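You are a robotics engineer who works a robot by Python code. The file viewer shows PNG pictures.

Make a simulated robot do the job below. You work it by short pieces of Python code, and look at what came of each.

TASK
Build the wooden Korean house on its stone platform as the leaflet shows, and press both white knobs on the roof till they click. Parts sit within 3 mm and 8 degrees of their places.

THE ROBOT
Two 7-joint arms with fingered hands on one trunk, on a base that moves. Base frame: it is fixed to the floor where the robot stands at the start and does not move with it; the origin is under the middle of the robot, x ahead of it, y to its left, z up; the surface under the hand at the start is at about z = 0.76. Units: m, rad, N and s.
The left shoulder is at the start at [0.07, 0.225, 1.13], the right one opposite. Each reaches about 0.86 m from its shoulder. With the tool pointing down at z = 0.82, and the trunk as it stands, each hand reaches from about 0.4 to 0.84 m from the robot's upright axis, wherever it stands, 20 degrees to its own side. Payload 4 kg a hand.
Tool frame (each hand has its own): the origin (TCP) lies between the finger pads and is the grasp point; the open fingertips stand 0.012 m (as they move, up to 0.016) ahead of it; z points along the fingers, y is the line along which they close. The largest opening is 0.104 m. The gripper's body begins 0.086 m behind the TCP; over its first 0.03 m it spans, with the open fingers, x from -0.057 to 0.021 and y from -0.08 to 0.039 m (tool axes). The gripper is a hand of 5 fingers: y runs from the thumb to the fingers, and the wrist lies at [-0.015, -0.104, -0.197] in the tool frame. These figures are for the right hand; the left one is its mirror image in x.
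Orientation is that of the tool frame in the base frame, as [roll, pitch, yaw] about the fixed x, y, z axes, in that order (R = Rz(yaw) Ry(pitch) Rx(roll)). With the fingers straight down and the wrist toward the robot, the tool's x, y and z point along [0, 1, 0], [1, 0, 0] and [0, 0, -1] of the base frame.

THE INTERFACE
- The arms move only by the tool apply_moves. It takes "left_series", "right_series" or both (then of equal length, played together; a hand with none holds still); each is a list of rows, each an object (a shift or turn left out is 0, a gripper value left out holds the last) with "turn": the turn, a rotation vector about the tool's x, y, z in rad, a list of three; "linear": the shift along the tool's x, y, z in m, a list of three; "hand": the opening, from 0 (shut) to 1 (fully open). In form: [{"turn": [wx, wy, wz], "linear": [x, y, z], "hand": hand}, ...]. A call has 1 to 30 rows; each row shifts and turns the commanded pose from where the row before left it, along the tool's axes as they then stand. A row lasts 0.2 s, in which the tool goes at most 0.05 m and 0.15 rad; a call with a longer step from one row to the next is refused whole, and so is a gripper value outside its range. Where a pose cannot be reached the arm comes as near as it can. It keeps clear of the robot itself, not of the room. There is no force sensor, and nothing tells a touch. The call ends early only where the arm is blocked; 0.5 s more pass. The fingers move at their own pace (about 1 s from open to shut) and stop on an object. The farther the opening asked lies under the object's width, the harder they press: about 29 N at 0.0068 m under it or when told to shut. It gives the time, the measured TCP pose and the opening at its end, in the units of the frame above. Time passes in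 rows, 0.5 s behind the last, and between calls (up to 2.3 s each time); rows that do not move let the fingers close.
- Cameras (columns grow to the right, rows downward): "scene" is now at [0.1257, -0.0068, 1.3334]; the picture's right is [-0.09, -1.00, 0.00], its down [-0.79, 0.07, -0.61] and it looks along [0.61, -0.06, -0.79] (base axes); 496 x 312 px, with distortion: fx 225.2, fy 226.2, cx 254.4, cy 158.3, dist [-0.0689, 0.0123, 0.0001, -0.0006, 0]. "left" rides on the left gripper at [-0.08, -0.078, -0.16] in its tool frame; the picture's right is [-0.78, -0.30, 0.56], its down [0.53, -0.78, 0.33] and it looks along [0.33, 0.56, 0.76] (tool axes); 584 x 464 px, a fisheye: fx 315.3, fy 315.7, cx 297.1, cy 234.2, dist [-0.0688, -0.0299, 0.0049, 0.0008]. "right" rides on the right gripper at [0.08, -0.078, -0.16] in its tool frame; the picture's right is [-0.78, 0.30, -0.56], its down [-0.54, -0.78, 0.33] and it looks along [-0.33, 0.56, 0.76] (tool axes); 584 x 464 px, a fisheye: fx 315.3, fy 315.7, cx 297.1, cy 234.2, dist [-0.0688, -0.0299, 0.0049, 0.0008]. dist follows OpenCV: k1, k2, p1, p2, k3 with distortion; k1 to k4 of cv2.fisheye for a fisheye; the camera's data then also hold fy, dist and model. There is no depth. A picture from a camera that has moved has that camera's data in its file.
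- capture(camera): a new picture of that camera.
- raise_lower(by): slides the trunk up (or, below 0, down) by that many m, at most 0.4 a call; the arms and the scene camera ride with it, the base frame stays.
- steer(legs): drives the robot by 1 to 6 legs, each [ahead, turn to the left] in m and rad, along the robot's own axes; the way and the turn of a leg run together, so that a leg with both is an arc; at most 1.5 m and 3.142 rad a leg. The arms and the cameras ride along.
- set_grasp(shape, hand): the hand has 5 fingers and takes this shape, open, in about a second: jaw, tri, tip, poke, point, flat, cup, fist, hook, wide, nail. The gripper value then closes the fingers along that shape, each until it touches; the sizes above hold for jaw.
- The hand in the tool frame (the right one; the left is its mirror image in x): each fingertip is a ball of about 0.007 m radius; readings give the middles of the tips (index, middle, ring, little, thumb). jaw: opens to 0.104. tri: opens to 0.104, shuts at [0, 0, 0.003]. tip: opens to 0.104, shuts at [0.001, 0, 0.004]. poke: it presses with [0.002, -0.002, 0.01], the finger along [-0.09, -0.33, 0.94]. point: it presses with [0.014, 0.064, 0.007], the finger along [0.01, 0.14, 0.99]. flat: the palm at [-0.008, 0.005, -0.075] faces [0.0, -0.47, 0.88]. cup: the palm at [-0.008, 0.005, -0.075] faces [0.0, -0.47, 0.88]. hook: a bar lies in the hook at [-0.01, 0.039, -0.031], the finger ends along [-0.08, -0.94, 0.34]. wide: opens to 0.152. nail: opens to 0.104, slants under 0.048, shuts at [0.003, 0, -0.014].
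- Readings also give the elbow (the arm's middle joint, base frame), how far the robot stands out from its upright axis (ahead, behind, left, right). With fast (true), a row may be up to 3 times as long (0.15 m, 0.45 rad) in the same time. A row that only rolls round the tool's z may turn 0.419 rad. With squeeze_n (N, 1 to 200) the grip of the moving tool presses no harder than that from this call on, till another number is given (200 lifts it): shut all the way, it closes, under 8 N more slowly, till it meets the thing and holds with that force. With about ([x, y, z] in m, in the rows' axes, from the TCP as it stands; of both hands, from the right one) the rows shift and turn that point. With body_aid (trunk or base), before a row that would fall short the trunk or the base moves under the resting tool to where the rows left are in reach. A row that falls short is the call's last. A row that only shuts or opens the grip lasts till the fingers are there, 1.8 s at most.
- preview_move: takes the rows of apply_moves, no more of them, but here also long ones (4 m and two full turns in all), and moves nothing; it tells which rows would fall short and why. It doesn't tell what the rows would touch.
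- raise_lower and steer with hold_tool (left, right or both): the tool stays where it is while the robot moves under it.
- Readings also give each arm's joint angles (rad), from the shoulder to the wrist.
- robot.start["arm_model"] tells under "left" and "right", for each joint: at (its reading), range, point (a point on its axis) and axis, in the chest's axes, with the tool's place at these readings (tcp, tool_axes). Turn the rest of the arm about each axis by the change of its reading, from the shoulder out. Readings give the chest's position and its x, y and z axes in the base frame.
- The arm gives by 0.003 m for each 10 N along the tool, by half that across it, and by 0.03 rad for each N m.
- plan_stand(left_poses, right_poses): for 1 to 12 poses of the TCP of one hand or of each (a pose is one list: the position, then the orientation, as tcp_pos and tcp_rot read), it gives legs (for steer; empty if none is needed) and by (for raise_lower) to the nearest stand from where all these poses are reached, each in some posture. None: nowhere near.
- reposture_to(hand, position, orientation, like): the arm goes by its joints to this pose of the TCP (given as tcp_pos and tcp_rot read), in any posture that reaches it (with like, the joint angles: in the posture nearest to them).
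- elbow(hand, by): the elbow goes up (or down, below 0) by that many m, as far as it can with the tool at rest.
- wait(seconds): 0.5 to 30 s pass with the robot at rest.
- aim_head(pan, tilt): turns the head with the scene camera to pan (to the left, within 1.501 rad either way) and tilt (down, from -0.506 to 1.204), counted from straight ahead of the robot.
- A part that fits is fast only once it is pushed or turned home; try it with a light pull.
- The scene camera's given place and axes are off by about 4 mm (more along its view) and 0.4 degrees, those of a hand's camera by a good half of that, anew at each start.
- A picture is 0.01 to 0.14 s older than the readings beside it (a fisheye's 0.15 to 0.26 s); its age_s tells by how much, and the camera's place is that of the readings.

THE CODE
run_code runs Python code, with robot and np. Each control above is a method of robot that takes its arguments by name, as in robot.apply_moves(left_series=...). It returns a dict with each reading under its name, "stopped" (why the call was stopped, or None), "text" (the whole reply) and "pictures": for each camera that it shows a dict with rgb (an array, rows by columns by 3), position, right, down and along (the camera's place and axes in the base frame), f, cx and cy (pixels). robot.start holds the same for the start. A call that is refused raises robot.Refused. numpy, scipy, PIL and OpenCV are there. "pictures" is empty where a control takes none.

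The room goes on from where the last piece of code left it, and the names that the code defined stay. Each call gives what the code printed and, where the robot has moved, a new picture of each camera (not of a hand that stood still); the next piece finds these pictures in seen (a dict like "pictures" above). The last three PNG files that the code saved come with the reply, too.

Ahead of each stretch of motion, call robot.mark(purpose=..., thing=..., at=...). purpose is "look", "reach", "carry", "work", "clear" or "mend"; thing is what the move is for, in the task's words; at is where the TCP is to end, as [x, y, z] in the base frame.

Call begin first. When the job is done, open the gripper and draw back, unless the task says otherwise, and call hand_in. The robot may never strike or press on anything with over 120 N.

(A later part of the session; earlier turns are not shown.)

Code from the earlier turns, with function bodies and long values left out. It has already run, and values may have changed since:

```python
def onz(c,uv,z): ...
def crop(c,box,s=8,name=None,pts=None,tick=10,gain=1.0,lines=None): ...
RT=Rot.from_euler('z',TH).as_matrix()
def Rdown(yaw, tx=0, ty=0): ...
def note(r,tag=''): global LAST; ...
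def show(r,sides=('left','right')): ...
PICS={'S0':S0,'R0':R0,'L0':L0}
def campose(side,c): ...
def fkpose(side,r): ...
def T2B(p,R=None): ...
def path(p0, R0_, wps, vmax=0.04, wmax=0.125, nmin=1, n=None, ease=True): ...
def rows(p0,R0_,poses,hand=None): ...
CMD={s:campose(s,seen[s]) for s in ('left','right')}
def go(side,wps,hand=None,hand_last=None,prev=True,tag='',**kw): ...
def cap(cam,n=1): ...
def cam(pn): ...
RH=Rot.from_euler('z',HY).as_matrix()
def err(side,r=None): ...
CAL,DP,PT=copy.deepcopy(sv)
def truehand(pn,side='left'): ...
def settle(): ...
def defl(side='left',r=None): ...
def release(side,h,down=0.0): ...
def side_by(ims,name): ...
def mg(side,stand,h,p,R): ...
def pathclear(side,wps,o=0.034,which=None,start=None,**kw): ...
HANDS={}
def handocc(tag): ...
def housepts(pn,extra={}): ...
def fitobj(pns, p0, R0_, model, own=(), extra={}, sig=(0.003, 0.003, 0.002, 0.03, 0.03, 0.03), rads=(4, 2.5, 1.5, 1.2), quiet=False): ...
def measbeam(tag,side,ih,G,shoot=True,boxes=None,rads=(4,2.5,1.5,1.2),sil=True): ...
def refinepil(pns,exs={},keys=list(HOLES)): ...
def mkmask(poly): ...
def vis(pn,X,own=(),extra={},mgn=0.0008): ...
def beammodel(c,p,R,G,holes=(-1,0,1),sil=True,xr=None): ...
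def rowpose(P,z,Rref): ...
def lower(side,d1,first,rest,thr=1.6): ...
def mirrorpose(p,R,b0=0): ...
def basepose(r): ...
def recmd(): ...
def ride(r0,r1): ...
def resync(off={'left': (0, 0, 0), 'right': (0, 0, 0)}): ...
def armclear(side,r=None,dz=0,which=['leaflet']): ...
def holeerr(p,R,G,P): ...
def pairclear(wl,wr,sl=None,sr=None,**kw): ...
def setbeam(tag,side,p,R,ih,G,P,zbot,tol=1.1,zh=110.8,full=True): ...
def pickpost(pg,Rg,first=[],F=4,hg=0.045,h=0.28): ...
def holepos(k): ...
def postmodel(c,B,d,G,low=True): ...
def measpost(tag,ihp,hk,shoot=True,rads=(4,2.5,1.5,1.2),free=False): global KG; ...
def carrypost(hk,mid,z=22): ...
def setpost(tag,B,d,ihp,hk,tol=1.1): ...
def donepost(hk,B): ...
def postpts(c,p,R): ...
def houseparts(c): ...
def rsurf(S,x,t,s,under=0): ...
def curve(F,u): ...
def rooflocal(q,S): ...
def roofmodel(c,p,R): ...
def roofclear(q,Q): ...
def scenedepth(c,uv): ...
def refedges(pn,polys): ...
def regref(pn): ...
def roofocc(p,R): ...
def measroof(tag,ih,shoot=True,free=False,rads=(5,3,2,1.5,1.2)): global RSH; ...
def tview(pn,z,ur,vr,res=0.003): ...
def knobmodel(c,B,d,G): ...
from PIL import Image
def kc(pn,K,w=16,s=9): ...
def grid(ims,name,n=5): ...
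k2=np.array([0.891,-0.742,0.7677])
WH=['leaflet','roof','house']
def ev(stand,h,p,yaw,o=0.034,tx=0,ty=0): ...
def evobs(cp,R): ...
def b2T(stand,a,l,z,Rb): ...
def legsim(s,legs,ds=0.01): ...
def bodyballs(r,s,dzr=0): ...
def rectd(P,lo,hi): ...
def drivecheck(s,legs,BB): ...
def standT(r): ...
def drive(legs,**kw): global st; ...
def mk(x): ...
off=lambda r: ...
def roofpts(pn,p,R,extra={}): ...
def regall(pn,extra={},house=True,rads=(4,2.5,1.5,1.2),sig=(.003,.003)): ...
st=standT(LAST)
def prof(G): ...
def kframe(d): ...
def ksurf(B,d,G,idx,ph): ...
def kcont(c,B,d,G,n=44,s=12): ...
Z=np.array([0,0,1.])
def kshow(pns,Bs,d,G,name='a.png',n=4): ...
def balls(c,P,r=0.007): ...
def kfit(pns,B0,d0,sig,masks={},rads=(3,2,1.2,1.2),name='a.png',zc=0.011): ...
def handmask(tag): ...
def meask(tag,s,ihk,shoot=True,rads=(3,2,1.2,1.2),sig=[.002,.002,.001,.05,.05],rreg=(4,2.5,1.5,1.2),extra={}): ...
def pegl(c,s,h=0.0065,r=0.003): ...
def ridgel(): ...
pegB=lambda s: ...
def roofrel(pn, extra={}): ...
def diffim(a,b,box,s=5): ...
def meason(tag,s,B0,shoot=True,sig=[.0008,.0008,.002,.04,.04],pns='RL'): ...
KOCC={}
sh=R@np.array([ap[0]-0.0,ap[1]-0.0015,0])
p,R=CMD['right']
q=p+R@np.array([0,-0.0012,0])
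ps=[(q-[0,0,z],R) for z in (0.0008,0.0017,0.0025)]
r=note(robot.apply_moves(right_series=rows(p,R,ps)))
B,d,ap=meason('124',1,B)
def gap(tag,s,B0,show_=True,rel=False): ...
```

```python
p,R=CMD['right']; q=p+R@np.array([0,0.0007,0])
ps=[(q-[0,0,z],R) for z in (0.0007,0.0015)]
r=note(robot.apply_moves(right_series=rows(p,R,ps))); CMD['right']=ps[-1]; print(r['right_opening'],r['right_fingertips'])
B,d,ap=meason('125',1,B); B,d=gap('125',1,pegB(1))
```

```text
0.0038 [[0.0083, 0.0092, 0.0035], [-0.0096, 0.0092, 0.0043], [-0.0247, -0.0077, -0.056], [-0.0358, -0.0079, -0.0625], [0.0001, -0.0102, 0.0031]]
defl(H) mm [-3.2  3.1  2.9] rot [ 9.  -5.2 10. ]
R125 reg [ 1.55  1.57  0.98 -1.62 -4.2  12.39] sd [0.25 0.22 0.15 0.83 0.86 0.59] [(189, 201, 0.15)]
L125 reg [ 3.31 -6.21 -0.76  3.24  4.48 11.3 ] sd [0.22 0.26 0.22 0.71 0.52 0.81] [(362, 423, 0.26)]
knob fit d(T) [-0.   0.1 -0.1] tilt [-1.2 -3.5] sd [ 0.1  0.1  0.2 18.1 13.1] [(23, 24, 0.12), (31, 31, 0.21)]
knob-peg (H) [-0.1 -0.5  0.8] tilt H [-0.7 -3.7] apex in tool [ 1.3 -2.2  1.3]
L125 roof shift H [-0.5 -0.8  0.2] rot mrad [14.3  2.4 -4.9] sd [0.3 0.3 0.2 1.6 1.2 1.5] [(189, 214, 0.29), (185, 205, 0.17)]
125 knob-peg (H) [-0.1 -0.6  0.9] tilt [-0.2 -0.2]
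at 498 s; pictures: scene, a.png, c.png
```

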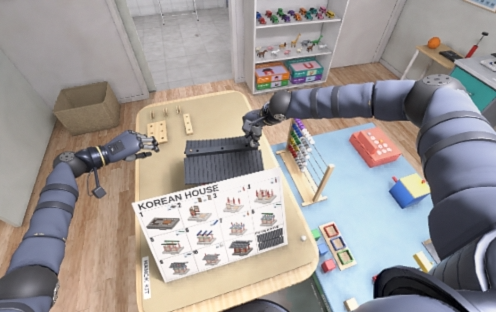

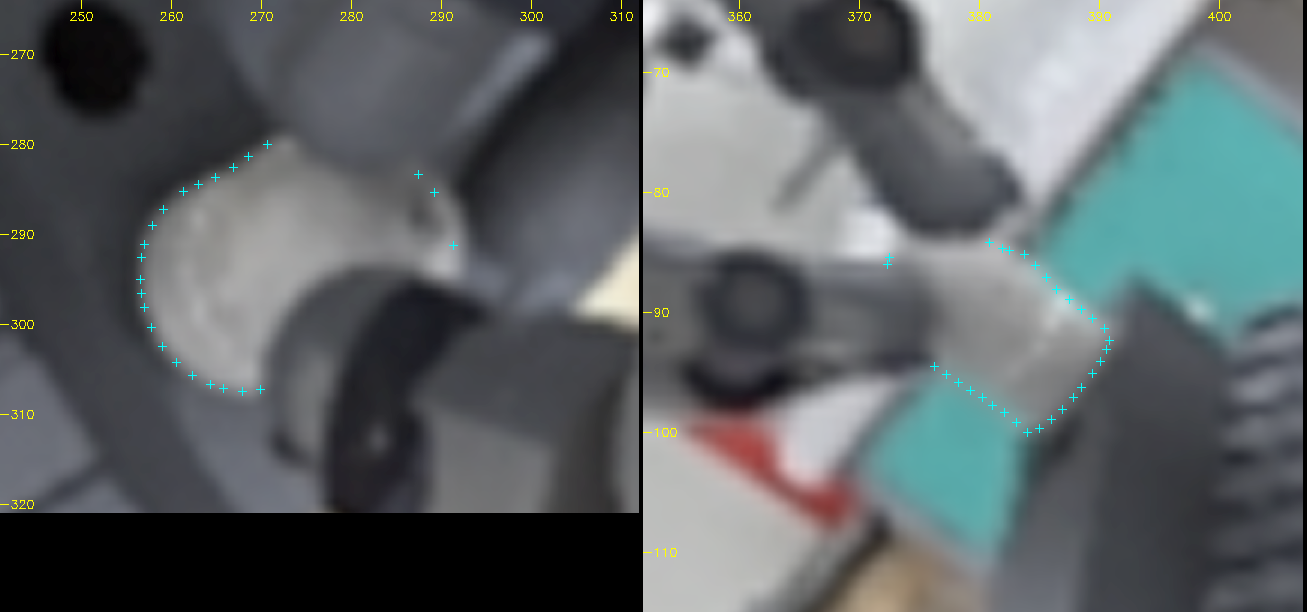

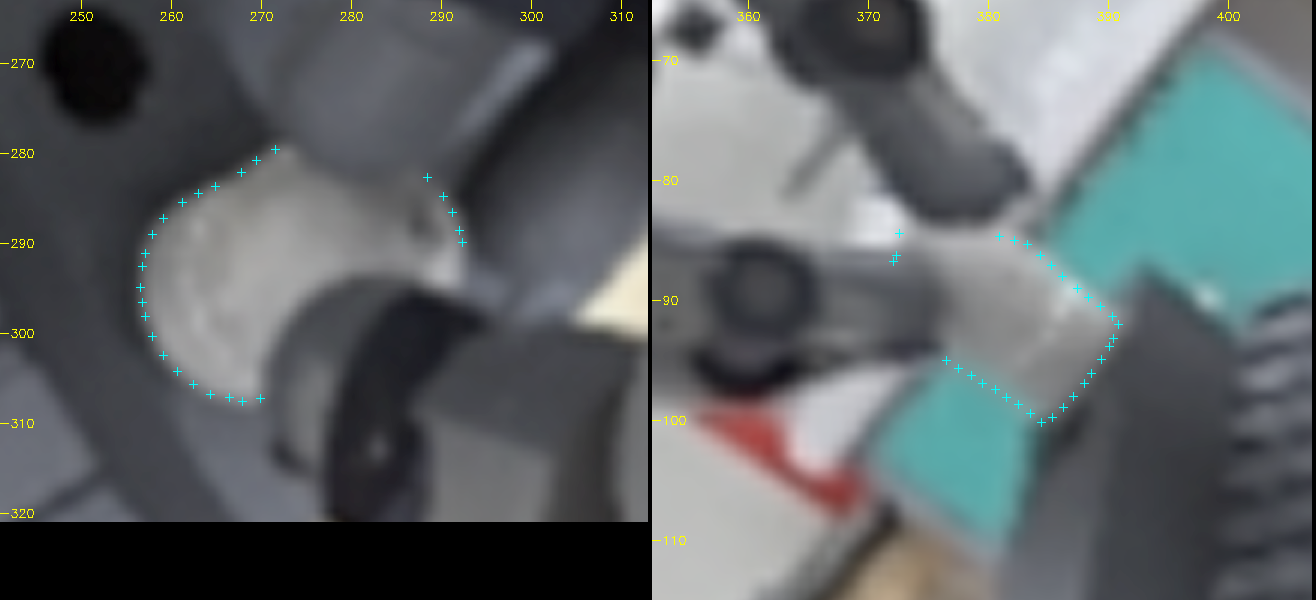

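```python
p,R=CMD['right']; q=p+R@np.array([0.0004,-0.0003,0])
ps=[(q-[0,0,z],R) for z in (0.0012,0.0025)]
r=note(robot.apply_moves(right_series=rows(p,R,ps))); CMD['right']=ps[-1]; print(r['right_opening'],r['right_fingertips'],r['chest position'],r['chest axes'])
B,d,ap=meason('126',1,B); B,d=gap('126',1,pegB(1))
Image.fromarray(diffim('L123','L126',(335,60,560,320),4)).save('b.png')
```

```text
0.0059 [[0.0083, 0.0092, 0.0035], [-0.0092, 0.0093, 0.0046], [-0.0247, -0.0077, -0.056], [-0.0358, -0.0079, -0.0625], [0.0001, -0.0102, 0.0031]] [0.944, -0.7907, 1.3647] [[-0.3417, 0.9398, 0.0009], [-0.9397, -0.3416, -0.0178], [-0.0164, -0.007, 0.9998]]
defl(H) mm [-4.8  3.4  5. ] rot [10.7 -2.  11. ]
R126 reg [ 0.63  2.54  0.86  0.21 -5.63 16.54] sd [0.24 0.23 0.14 0.9  0.84 0.59] [(192, 202, 0.19)]
L126 reg [ 3.79 -5.86 -2.74  7.61 -1.09 16.17] sd [0.22 0.28 0.22 0.72 0.53 0.81] [(368, 421, 0.27)]
knob fit d(T) [ 0.1 -0.2 -0.2] tilt [-0.8  0.3] sd [ 0.1  0.1  0.2 13.5 12.4] [(28, 29, 0.17), (31, 32, 0.5)]
knob-peg (H) [ 0.  -0.7  0.7] tilt H [-0.8  0.1] apex in tool [ 0.6 -1.3  0.4]
L126 roof shift H [-0.2 -0.6  0.3] rot mrad [13.9  2.9 -5.6] sd [0.3 0.3 0.2 1.6 1.2 1.5] [(187, 215, 0.26), (190, 205, 0.18)]
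126 knob-peg (H) [ 0.  -0.4  0.6] tilt [-0.8 -0.2]
at 499 s; pictures: scene, a.png, c.png, b.png
```

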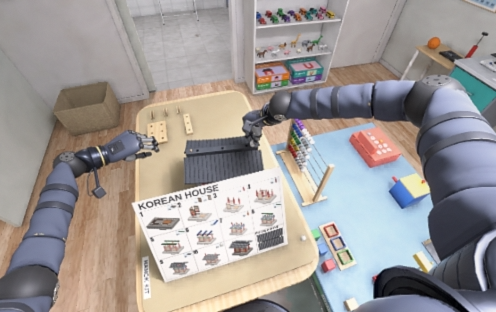

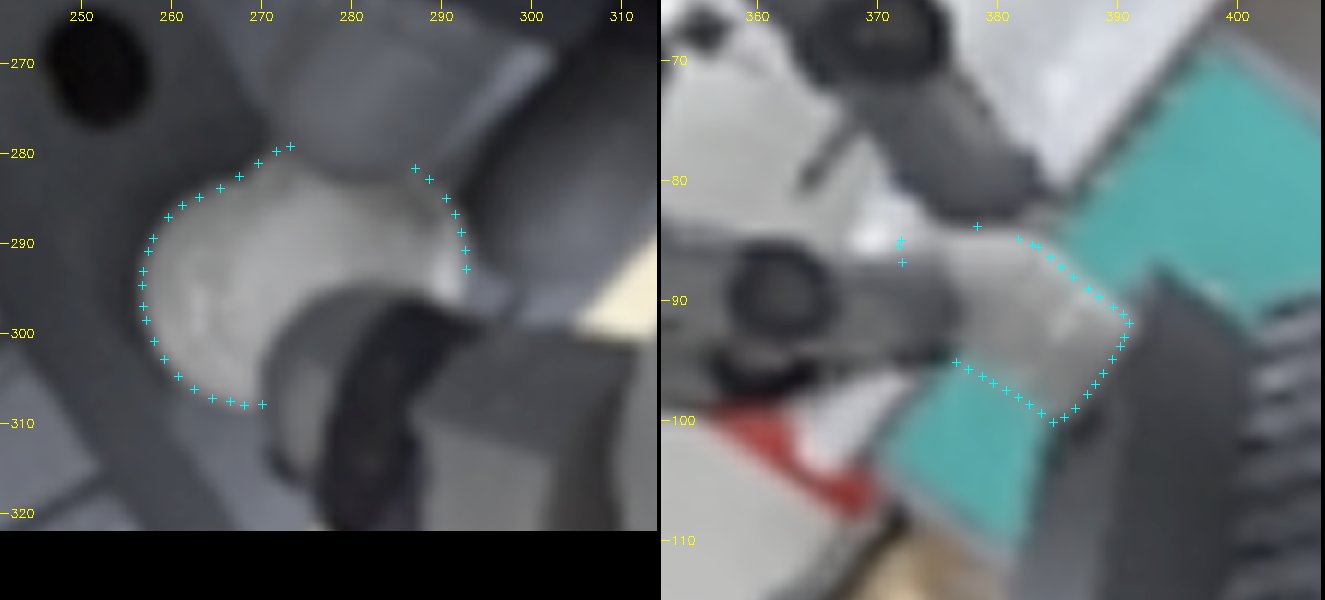

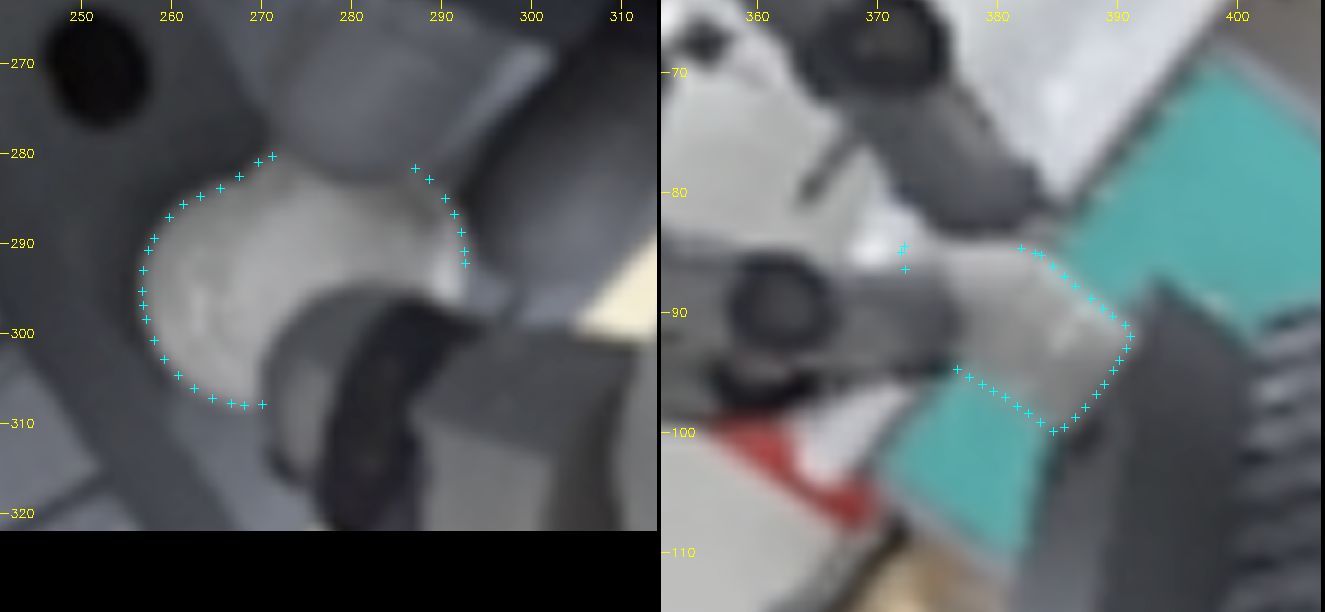

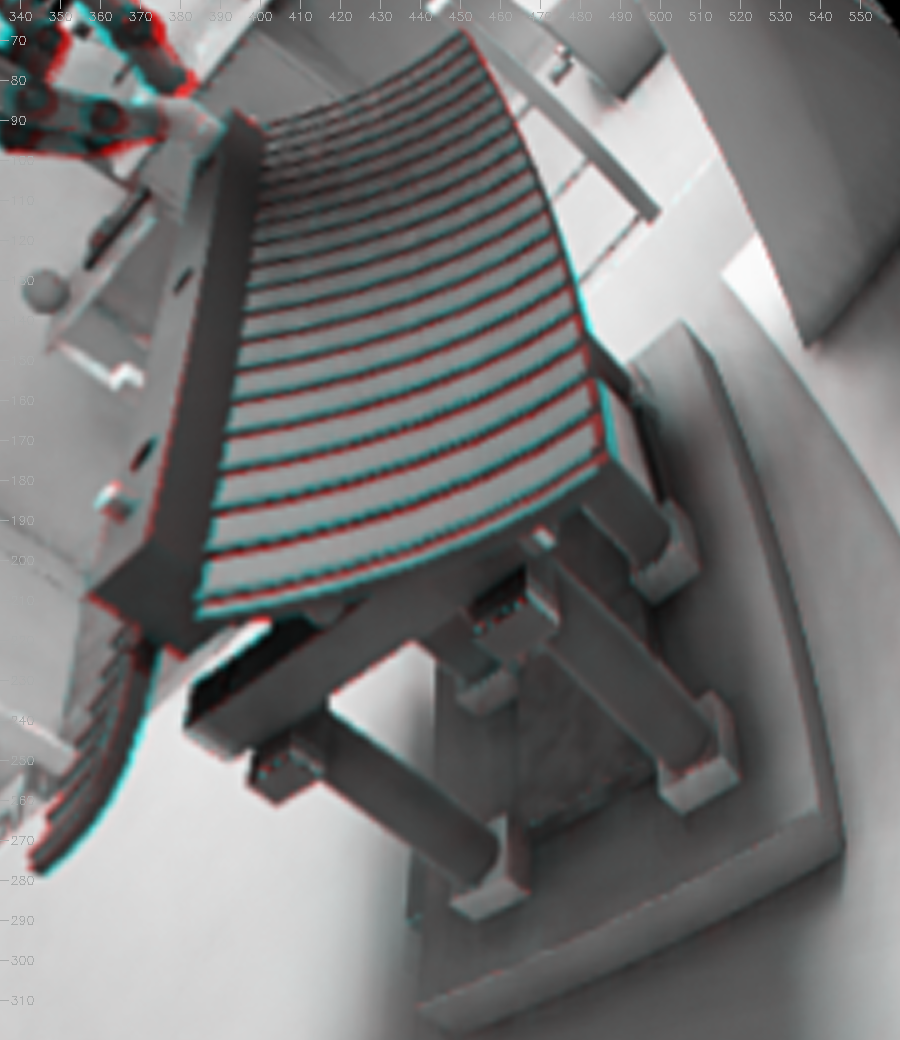

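```python
p,R=CMD['right']; q=p+R@np.array([0.0012,0,0])
ps=[(p+[0,0,0.0045],R)]; rw=rows(p,R,ps,0.24)+[{'hand':0.24}]; ps2=[(q-[0,0,z],R) for z in (0.001,0.006,0.008)]
r=note(robot.apply_moves(right_series=rw+rows(*ps[-1],ps2))); CMD['right']=ps2[-1]; print(r['right_opening'],r['right_fingertips'])
B,d,ap=meason('127',1,B); B,d=gap('127',1,pegB(1))
```

```text
0.0272 [[0.0083, 0.0202, 0.0041], [-0.0093, 0.0192, 0.0033], [-0.0247, -0.0077, -0.056], [-0.0358, -0.0079, -0.0625], [0.0005, -0.0212, 0.0025]]
defl(H) mm [-2.6  4.1 -0.4] rot [ 3.7 -5.9 10.9]
R127 reg [ 0.78  0.28  2.57 -0.38 -3.79 19.35] sd [0.22 0.19 0.13 0.79 0.76 0.54] [(195, 204, 0.15)]
L127 reg [ 3.93 -6.61  0.36  6.89  3.22 15.08] sd [0.26 0.29 0.24 0.75 0.58 0.89] [(360, 423, 0.26)]
knob fit d(T) [-0.  -0.1 -0.1] tilt [ 0.  -1.2] sd [ 0.1  0.1  0.2 11.9  8.8] [(45, 46, 0.17), (46, 48, 0.47)]
knob-peg (H) [-0.  -0.5  0.5] tilt H [ 0.2 -1.2] apex in tool [ -0.3  -1.1 -10.1]
L127 roof shift H [-0.5 -0.7  0.1] rot mrad [ 14.1   2.7 -10.5] sd [0.3 0.3 0.2 1.5 1.1 1.5] [(189, 214, 0.2), (182, 205, 0.17)]
127 knob-peg (H) [-0.  -0.5  0.8] tilt [ 0.3 -0.3]
at 501 s; pictures: scene, right, a.png, c.png
```

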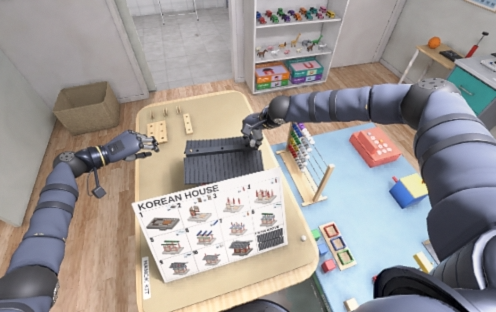

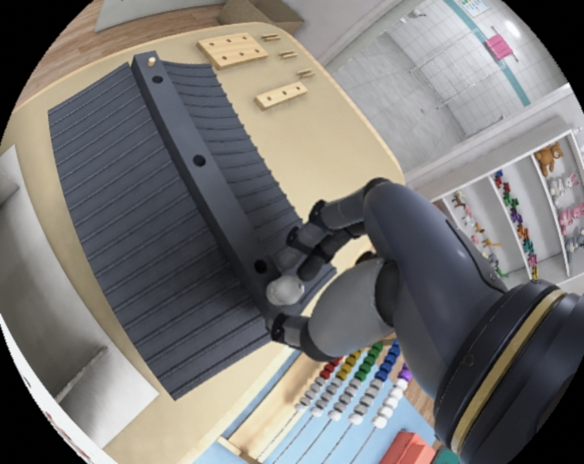

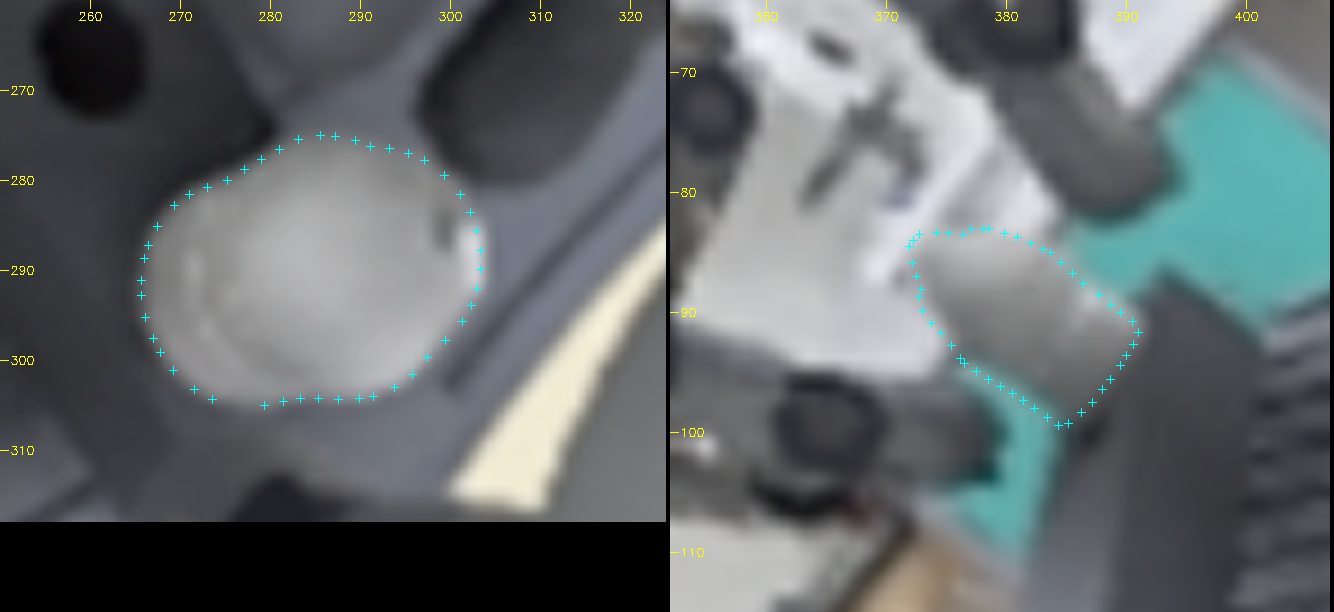

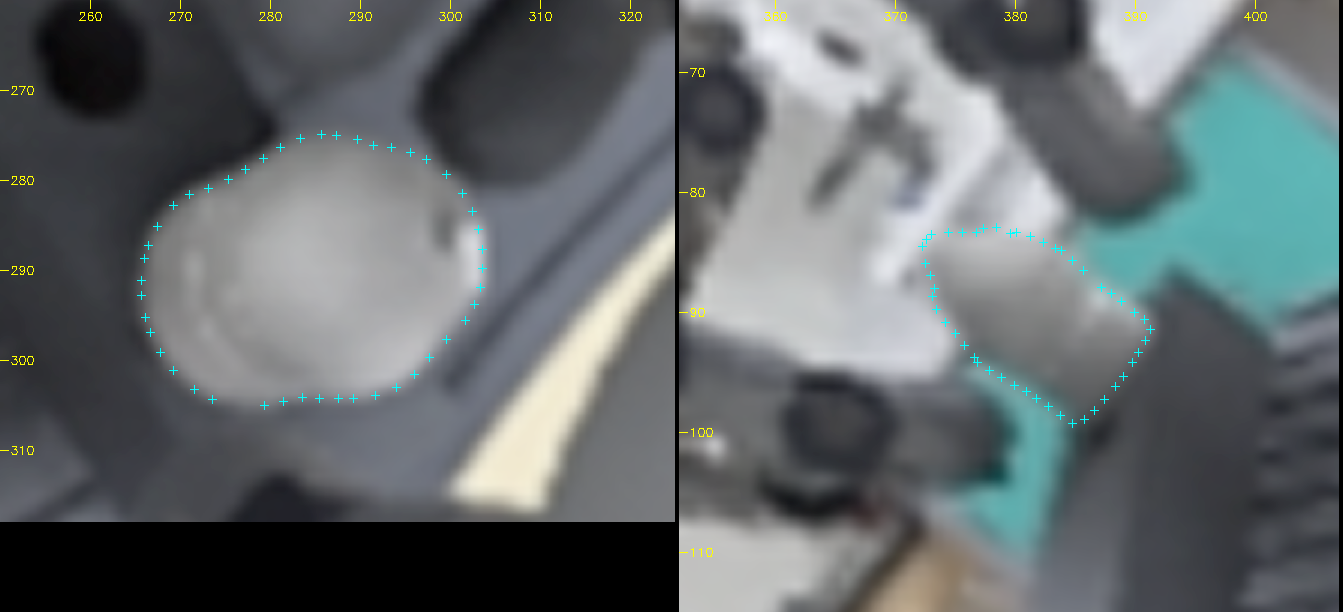

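```python
p,R=CMD['right']; q=p+R@np.array([-0.0003,-0.0005,0.002])
r=note(robot.apply_moves(right_series=rows(p,R,[(q,R)])+[{'hand':0.08}]+rows(q,R,[(q+[0,0,z],R) for z in (0.0013,0.0027)]),squeeze_n=5)); CMD['right']=(q+[0,0,0.0027],R)
print(r['right_opening'],r['right_fingertips'])
B,d,ap=meason('128',1,B); B,d=gap('128',1,pegB(1)+[0,0,0.0015])
Image.fromarray(diffim('L127','L128',(335,60,560,320),4)).save('b.png')
```

```text
0.013 [[0.0088, 0.0137, 0.0046], [-0.0081, 0.0118, 0.004], [-0.0249, -0.0066, -0.0619], [-0.0368, -0.007, -0.0682], [-0.0003, -0.0146, 0.003]]
defl(H) mm [-3.2  2.8 -0.2] rot [ 5.4 -4.9 10.9]
R128 reg [ 0.58  0.05 -2.47  4.04  3.3  20.59] sd [0.26 0.21 0.15 0.83 0.92 0.66] [(184, 200, 0.2)]
L128 reg [ 5.56 -5.88  0.8   6.04  9.13 15.57] sd [0.23 0.3  0.21 0.76 0.5  0.87] [(368, 423, 0.25)]
knob fit d(T) [-0.3 -0.2 -0.2] tilt [0.7 0.5] sd [ 0.1  0.2  0.2 12.5 10.1] [(35, 35, 0.09), (32, 34, 0.56)]
knob-peg (H) [-0.3 -0.7  0.6] tilt H [0.6 0.6] apex in tool [ -0.4  -0.6 -13.8]
L128 roof shift H [ 0.1 -0.4  0.7] rot mrad [ 10.4  -3.3 -11.1] sd [0.3 0.3 0.2 1.6 1.1 1.5] [(190, 213, 0.2), (185, 205, 0.17)]
128 knob-peg (H) [-0.1 -0.7  0.7] tilt [0.5 0.4]
at 502 s; pictures: scene, right, a.png, c.png, b.png
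```

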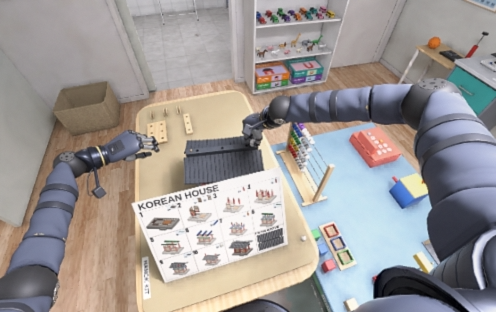

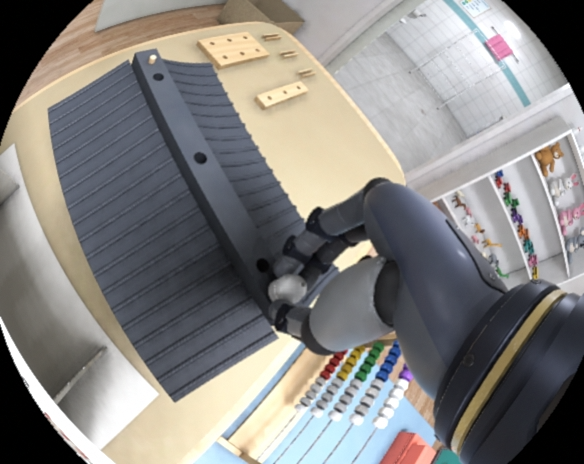

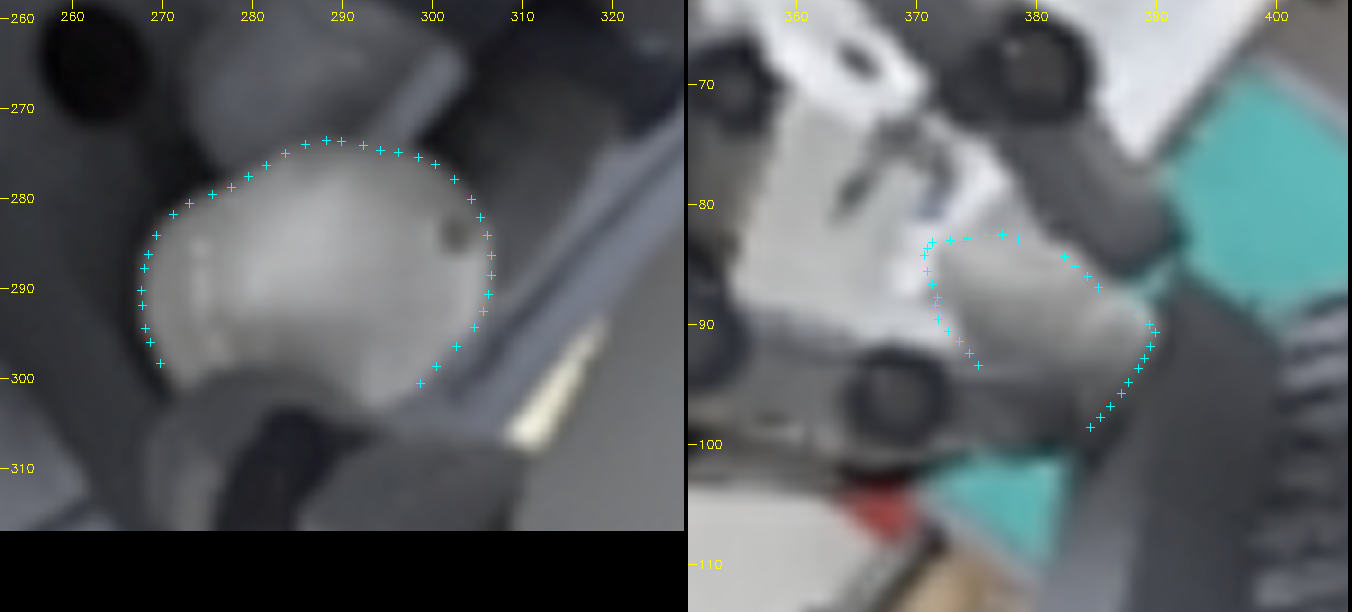

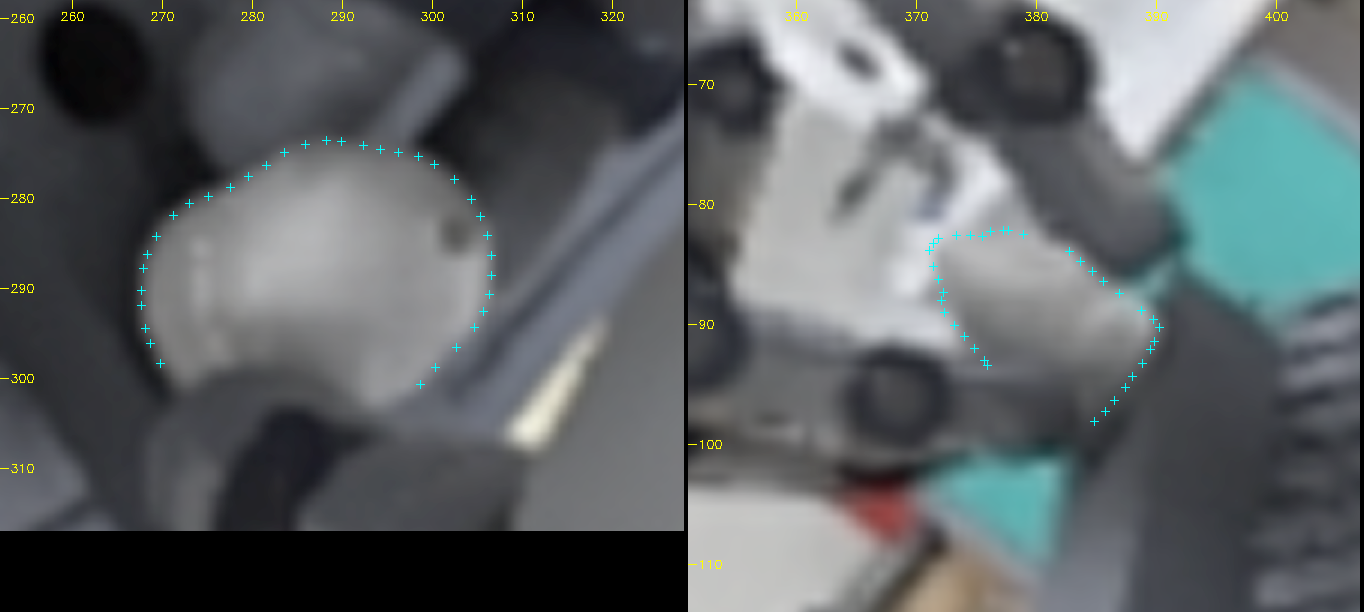

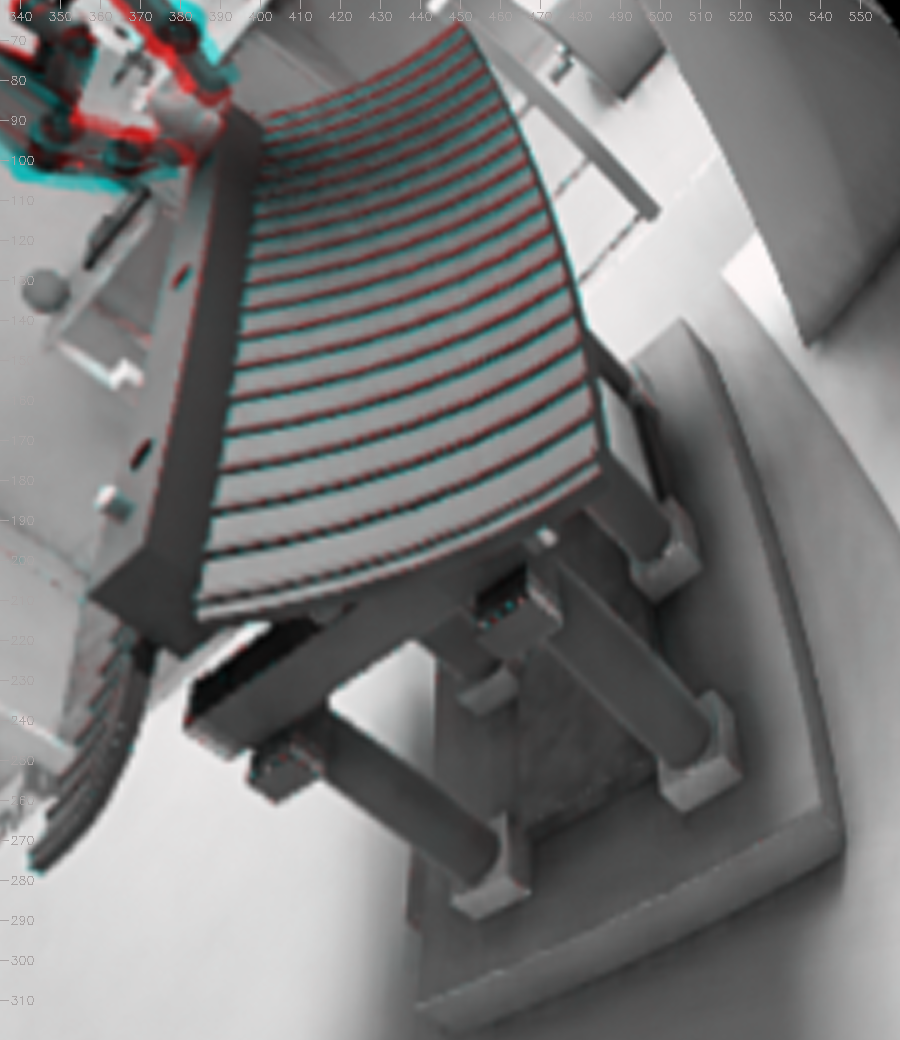

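```python
p,R=CMD['right']; p0=p-[0,0,0.0027]
print('kn2 by scene',np.round(RT.T@onz(cap('scene') if False else cam('S113'),(302.5,238.5),0.7677+0.012),4))
for yw in (90,100,105):
    Rk2=Rdown(yw)
    wr=[(p0+[0,0,0.035],R),T2B([0.86,-0.49,1.045],Rdown(112)),T2B([0.915,-0.58,0.98],Rdown(112)),T2B([0.912,-0.68,0.89],Rdown((110+yw)/2)),T2B(k2+[0.002,0,0.056],Rk2)]
    print(yw,pathclear('right',wr,0.032,WH,start=(p0,R)),[mg('right',st,1.36,RT.T@a,RT.T@b) for a,b in path(p0,R,wr)],ev(st,1.36,k2+[0,0,0.013],yw,0.032))
```

```text
kn2 by scene [ 0.8893 -0.7433  0.7797]
90 {'roof': (7, (8, 23, 4), 0.0), 'leaflet': (34, (8, 39, -33), 0.98)} [0.98, 0.89, 0.79, 0.71, 0.65, 0.6, 0.55, 0.5, 0.47, 0.45, 0.46, 0.49, 0.5] (0.66, {'leaflet': (31, (8, 34, -66))})
100 {'roof': (7, (8, 23, 4), 0.0), 'leaflet': (28, (8, 39, -33), 0.96)} [0.98, 0.89, 0.79, 0.71, 0.65, 0.6, 0.55, 0.51, 0.48, 0.47, 0.48, 0.51, 0.52] (0.68, {'leaflet': (25, (8, 34, -66))})
105 {'roof': (7, (8, 23, 4), 0.0), 'leaflet': (24, (8, 39, -33), 0.98)} [0.98, 0.89, 0.79, 0.71, 0.65, 0.6, 0.55, 0.51, 0.49, 0.48, 0.49, 0.52, 0.53] (0.69, {'leaflet': (22, (8, 34, -66))})
at 502 s; pictures: none, as the robot has not moved
```

```python
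robot.mark(purpose='clear',thing='white knob',at=[float(v) for v in p0+[0,0,0.035]])
release('right',0.3,down=0.0027)
Rk2=Rdown(92); p0,R=CMD['right']; k2c=k2+np.array([0.0015,-0.004,0])
wr=[(p0+[0,0,0.035],R),T2B([0.86,-0.49,1.045],Rdown(112)),T2B([0.915,-0.58,0.98],Rdown(112)),T2B([0.912,-0.68,0.89],Rdown(101)),T2B(k2c+[0,0,0.056],Rk2)]
robot.mark(purpose='reach',thing='second white knob',at=[float(v) for v in RT@(k2+[0,0,0.014])])
r=go('right',wr,hand=0.31); show(r,('right',)); settle(); PICS['R129']=cap('right',4); PICS['L129']=cap('left',6); PICS['S129']=cap('scene',4); HANDS['129']=LAST; err('right'); print(armclear('right',which=WH))
KOCC={'kf':('cyl',pegB(1),pegB(1)+Z*0.026,0.0105)}
regall('L129',KOCC); roofrel('L129',KOCC)
DP['R129']=np.array([-0.0005,-0.002,-0.001,0,0,0])
B2,d=kfit(['R129'],RT@k2,Z,[.004,.004,1e-5,1e-4,1e-4],rads=(7,4,1.5,1.2)); ph,Rh=truehand('R129','right'); print(RT.T@B2,'knob in tool',np.round(Rh.T@(B2-ph)*1e3,1))
```

```text
right [1.0963, -0.3788, 0.8254] T [ 0.8929 -0.7403  0.8254] [3.139, 0.008, -2.732] 0.0318 q [0.648, 1.115, -1.834, 1.972, -0.325, -0.852, 1.855] elb [ 1.146 -0.912  1.228]
t 507.0 [0.9634, -0.7808, 1.919] [0.9451, -0.7893, 1.364]
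right read-cmd mm [0.7 5.9 2. ] fk-cmd [1.1 5.7 3.7] rot mrad [ 0.9 -8.  17.2] open 0.0318
{'leaflet': (33, (8, 39, -33))}
L129 reg [ 4.02 -6.34 -0.14  6.91  2.39 15.66] sd [0.25 0.29 0.23 0.75 0.55 0.89] [(371, 423, 0.26)]
L129 roof shift H [-0.3 -0.7  0.1] rot mrad [14.4  2.  -9.7] sd [0.3 0.3 0.2 1.6 1.2 1.5] [(188, 214, 0.3), (191, 204, 0.18)]
knob fit d(T) [-0.2 -0.9 -0. ] tilt [ 0. -0.] sd [0.1 0.1 0.  0.1 0.1] [(25, 48, 0.38)]
[ 0.89080044 -0.74293368  0.76769994] knob in tool [ 1.  -1.6 57.5]
at 508 s; pictures: scene, right, a.png
```

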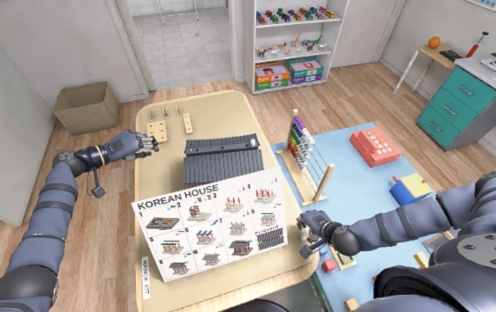

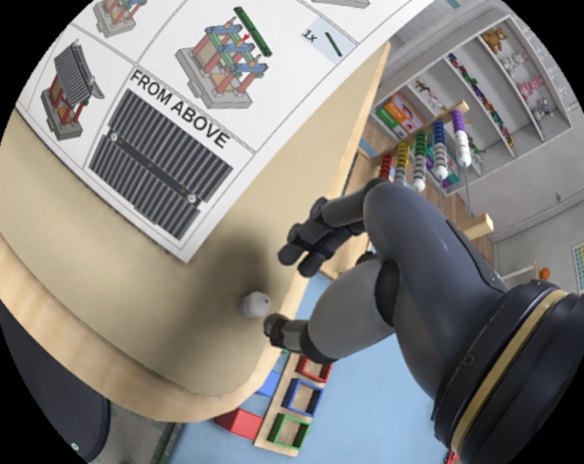

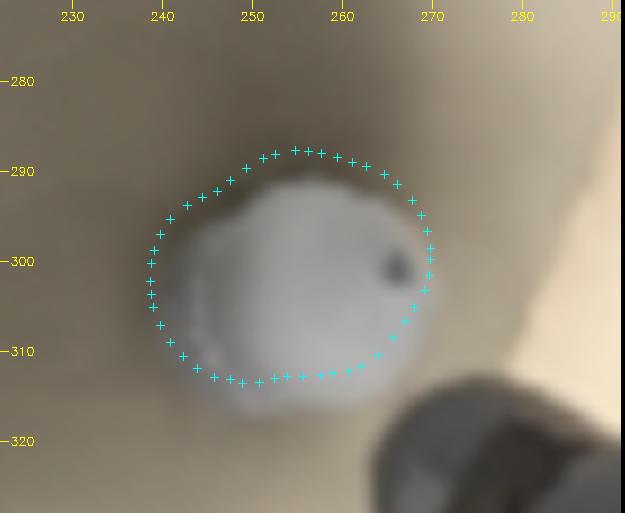

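```python
A=onz(cam('R129'),(266,300.6),0.7677+0.0262); B0=np.r_[A[:2],0.7677]
B2,d=kfit(['R129'],B0,Z,[.002,.002,1e-5,1e-4,1e-4],rads=(1.5,1.5,1.2,1.2)); print(RT.T@B0,RT.T@B2,'knob in tool',np.round(Rh.T@(B2-ph)*1e3,1))
```

```text
knob fit d(T) [-0.2 -0.6 -0. ] tilt [-0. -0.] sd [0.1 0.1 0.  0.1 0.1] [(40, 48, 0.13)]
[ 0.89278    -0.74437759  0.7677    ] [ 0.89256545 -0.74500401  0.76769991] knob in tool [-0.6 -3.7 57.5]
at 508 s; pictures: a.png
```

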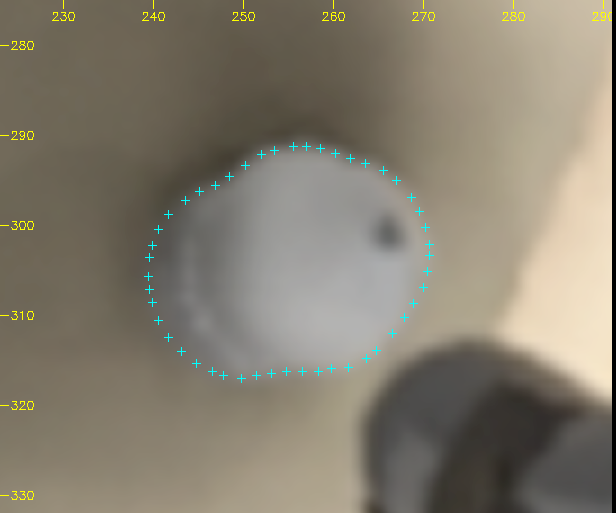

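```python
IHK=np.array([-0.0001,-0.0002,0.0153])
dv=B2-Rh@IHK-ph; p,R=CMD['right']; print(np.round(RT.T@dv*1e3,1))
ps=[(p+np.r_[dv[:2]*a,dv[2]*b],R) for a,b in ((0.5,0.25),(1,0.6),(1,0.87),(1,1))]
r=note(robot.apply_moves(right_series=rows(p,R,ps))); CMD['right']=ps[-1]; defl('right'); PICS['R130']=cap('right',4); HANDS['130']=LAST; DP['R130']=DP['R129'].copy()
hm=handmask('130'); B,d=kfit(['R130'],B2,Z,[.002,.002,1e-5,1e-4,1e-4],{'R130':hm},rads=(3,2,1.2,1.2))
ph,Rh=truehand('R130','right'); print('knob in tool',np.round(Rh.T@(B-ph)*1e3,1))
```

```text
[  1.   -3.3 -42.2]
defl(H) mm [1.7 5.4 1.3] rot [ 2.2 -7.7 17.2]
knob fit d(T) [0.6 0.4 0. ] tilt [-0. -0.] sd [0.1 0.2 0.  0.1 0.1] [(21, 48, 0.41)]
knob in tool [-0.3  1.7 12.5]
at 509 s; pictures: scene, right, a.png
```

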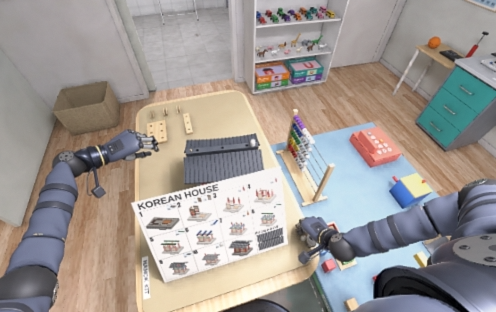

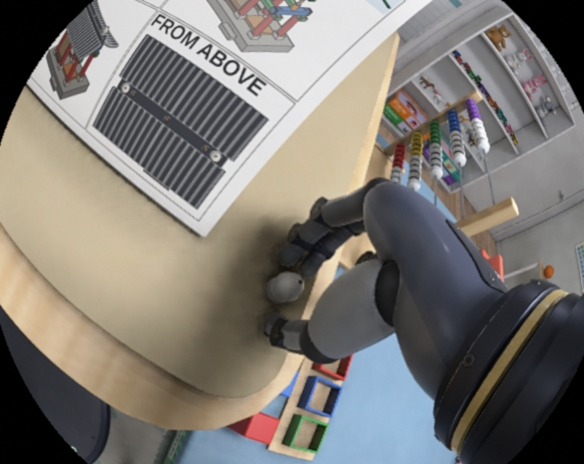

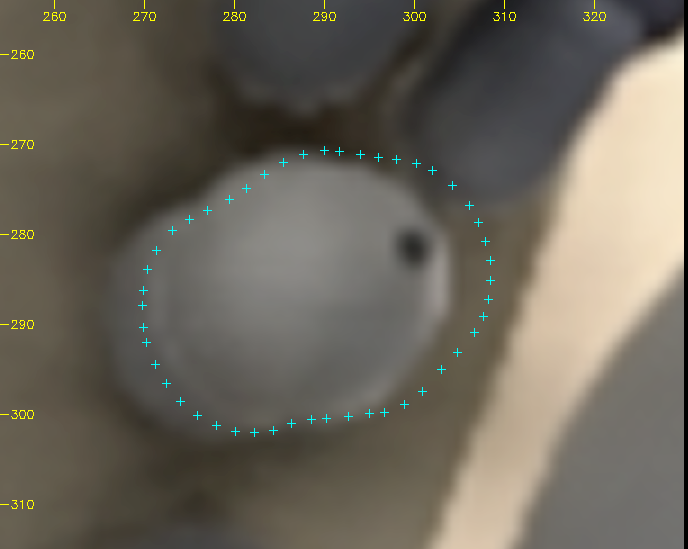

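```python
import io,contextlib
def intool(tag,apx,z0=0.015):
    pn='R'+tag; c=cam(pn); ph,Rh=truehand(pn,'right'); A=onz(c,apx,ph[2]-z0+0.0262); B0=A-Z*0.0262; hm=handmask(tag)
    with contextlib.redirect_stdout(io.StringIO()) as f: B,d=kfit([pn],B0,Z,[.005,.005,.008,.002,.002],{pn:hm},rads=(1.5,1.5,1.2,1.2),name='a.png')
    print(tag,np.round(Rh.T@(B-ph)*1e3,1),f.getvalue()[-60:].strip()); return Rh.T@(B-ph)
for t,a in (('114',(301.7,285)),('127',(299.7,285.3)),('128',(302.7,284)),('130',(299.8,281.5))): v=intool(t,a)
# leaflet corner seen from both places gives the true way the hand went
side_by([crop(PICS['R129'],(176,250,200,272),20),crop(PICS['R130'],(192,226,216,248),20)],'b.png')
print([RT.T@(fkpose('right',HANDS[t])[0]) for t in ('129','130')],[RT.T@np.array(HANDS[t]['right_tcp_pos']) for t in ('129','130')],[RT.T@campose('right',PICS['R'+t])[0] for t in ('129','130')])
```

```text
114 [-0.1 -0.6 14.1] .9] tilt [ 0. -0.] sd [0.2 0.4 0.6 2.  2. ] [(48, 48, 0.2)]
127 [ 0.1 -0.2 16. ] ] tilt [ 0. -0.] sd [0.1 0.4 0.6 2.  2. ] [(45, 46, 0.12)]
128 [ 0.3 -0.5 12.7] 3] tilt [ 0. -0.] sd [0.1 0.5 0.7 2.  2. ] [(36, 36, 0.14)]
130 [ 1.5  0.6 14.4] 6] tilt [-0. -0.] sd [0.2 0.4 0.7 2.  2. ] [(47, 48, 0.21)]
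[array([ 0.8936212 , -0.74028405,  0.82739167]), array([ 0.89622145, -0.74464872,  0.78391127])] [array([ 0.89321722, -0.7400929 ,  0.8257    ]), array([ 0.89570743, -0.74369968,  0.7818    ])] [array([ 0.89255347, -0.73991358,  0.82616673]), array([ 0.89410983, -0.74464451,  0.78114986])]
at 509 s; pictures: a.png, b.png
```

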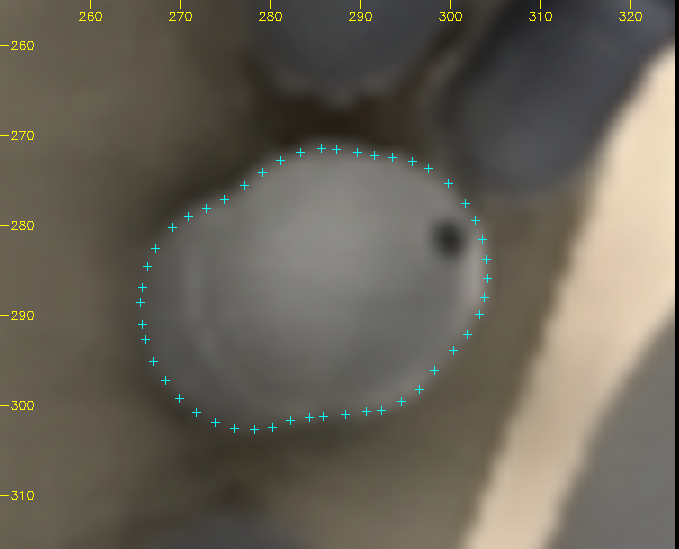

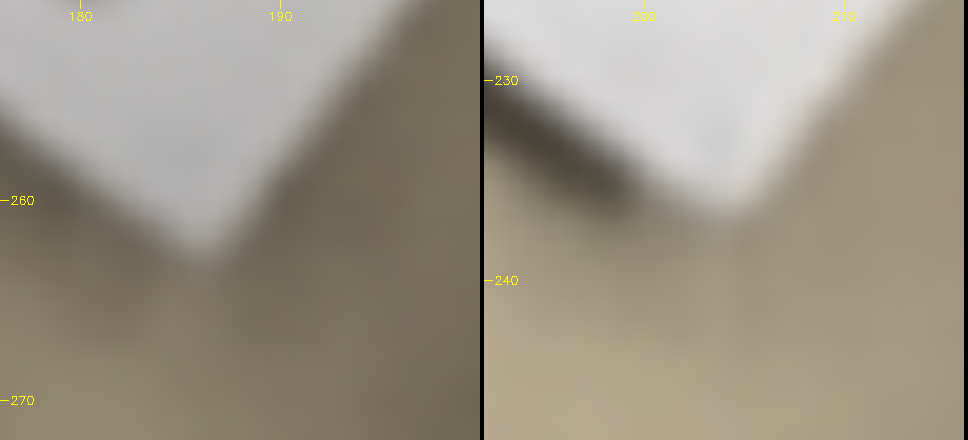

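```python
p,R=CMD['right']; q=p+R@np.array([0.0013,0.0009,0.0003])
r=note(robot.apply_moves(right_series=rows(p,R,[(q,R)])+[{},{'hand':0.08}],squeeze_n=5)); CMD['right']=(q,R); print(r['right_opening'],r['right_fingertips'])
robot.mark(purpose='carry',thing='second white knob',at=[float(v) for v in pegB(-1)+[0,0,0.0135]])
if 0.009<r['right_opening']<0.017:
    r=go('right',[(q+RT@np.array([0.002,0,0.028]),R)],vmax=0.012,prev=False); print(r['right_opening'],r['right_fingertips'])
PICS['R131']=cap('right',4); HANDS['131']=LAST; DP['R131']=np.zeros(6); hm=handmask('131'); ph,Rh=truehand('R131','right')
B,d=kfit(['R131'],ph+Rh@np.array([0.0002,-0.0005,0.0133]),-Rh[:,2],[.002,.002,.0015,.05,.05],{'R131':hm},rads=(2.5,2,1.2,1.2)); ihk=(Rh.T@(B-ph),Rh.T@d); print(np.round(ihk[0]*1e3,1),np.round(ihk[1],3))
```

```text
0.0099 [[0.0089, 0.0124, 0.0043], [-0.0092, 0.011, 0.004], [-0.0253, -0.0068, -0.0595], [-0.0351, -0.0076, -0.0666], [0.0002, -0.0138, 0.0028]]
0.0098 [[0.0089, 0.0124, 0.0043], [-0.0092, 0.011, 0.004], [-0.0248, -0.0063, -0.0638], [-0.0357, -0.006, -0.0682], [0.0002, -0.0138, 0.0028]]
knob fit d(T) [ 1.   1.2 -0.4] tilt [-1.7  0.7] sd [ 0.2  0.7  1.  20.7 11.9] [(30, 32, 0.13)]
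[-0.9  0.6 13.7] [ 0.022  0.016 -1.   ]
at 513 s; pictures: scene, right, a.png
```

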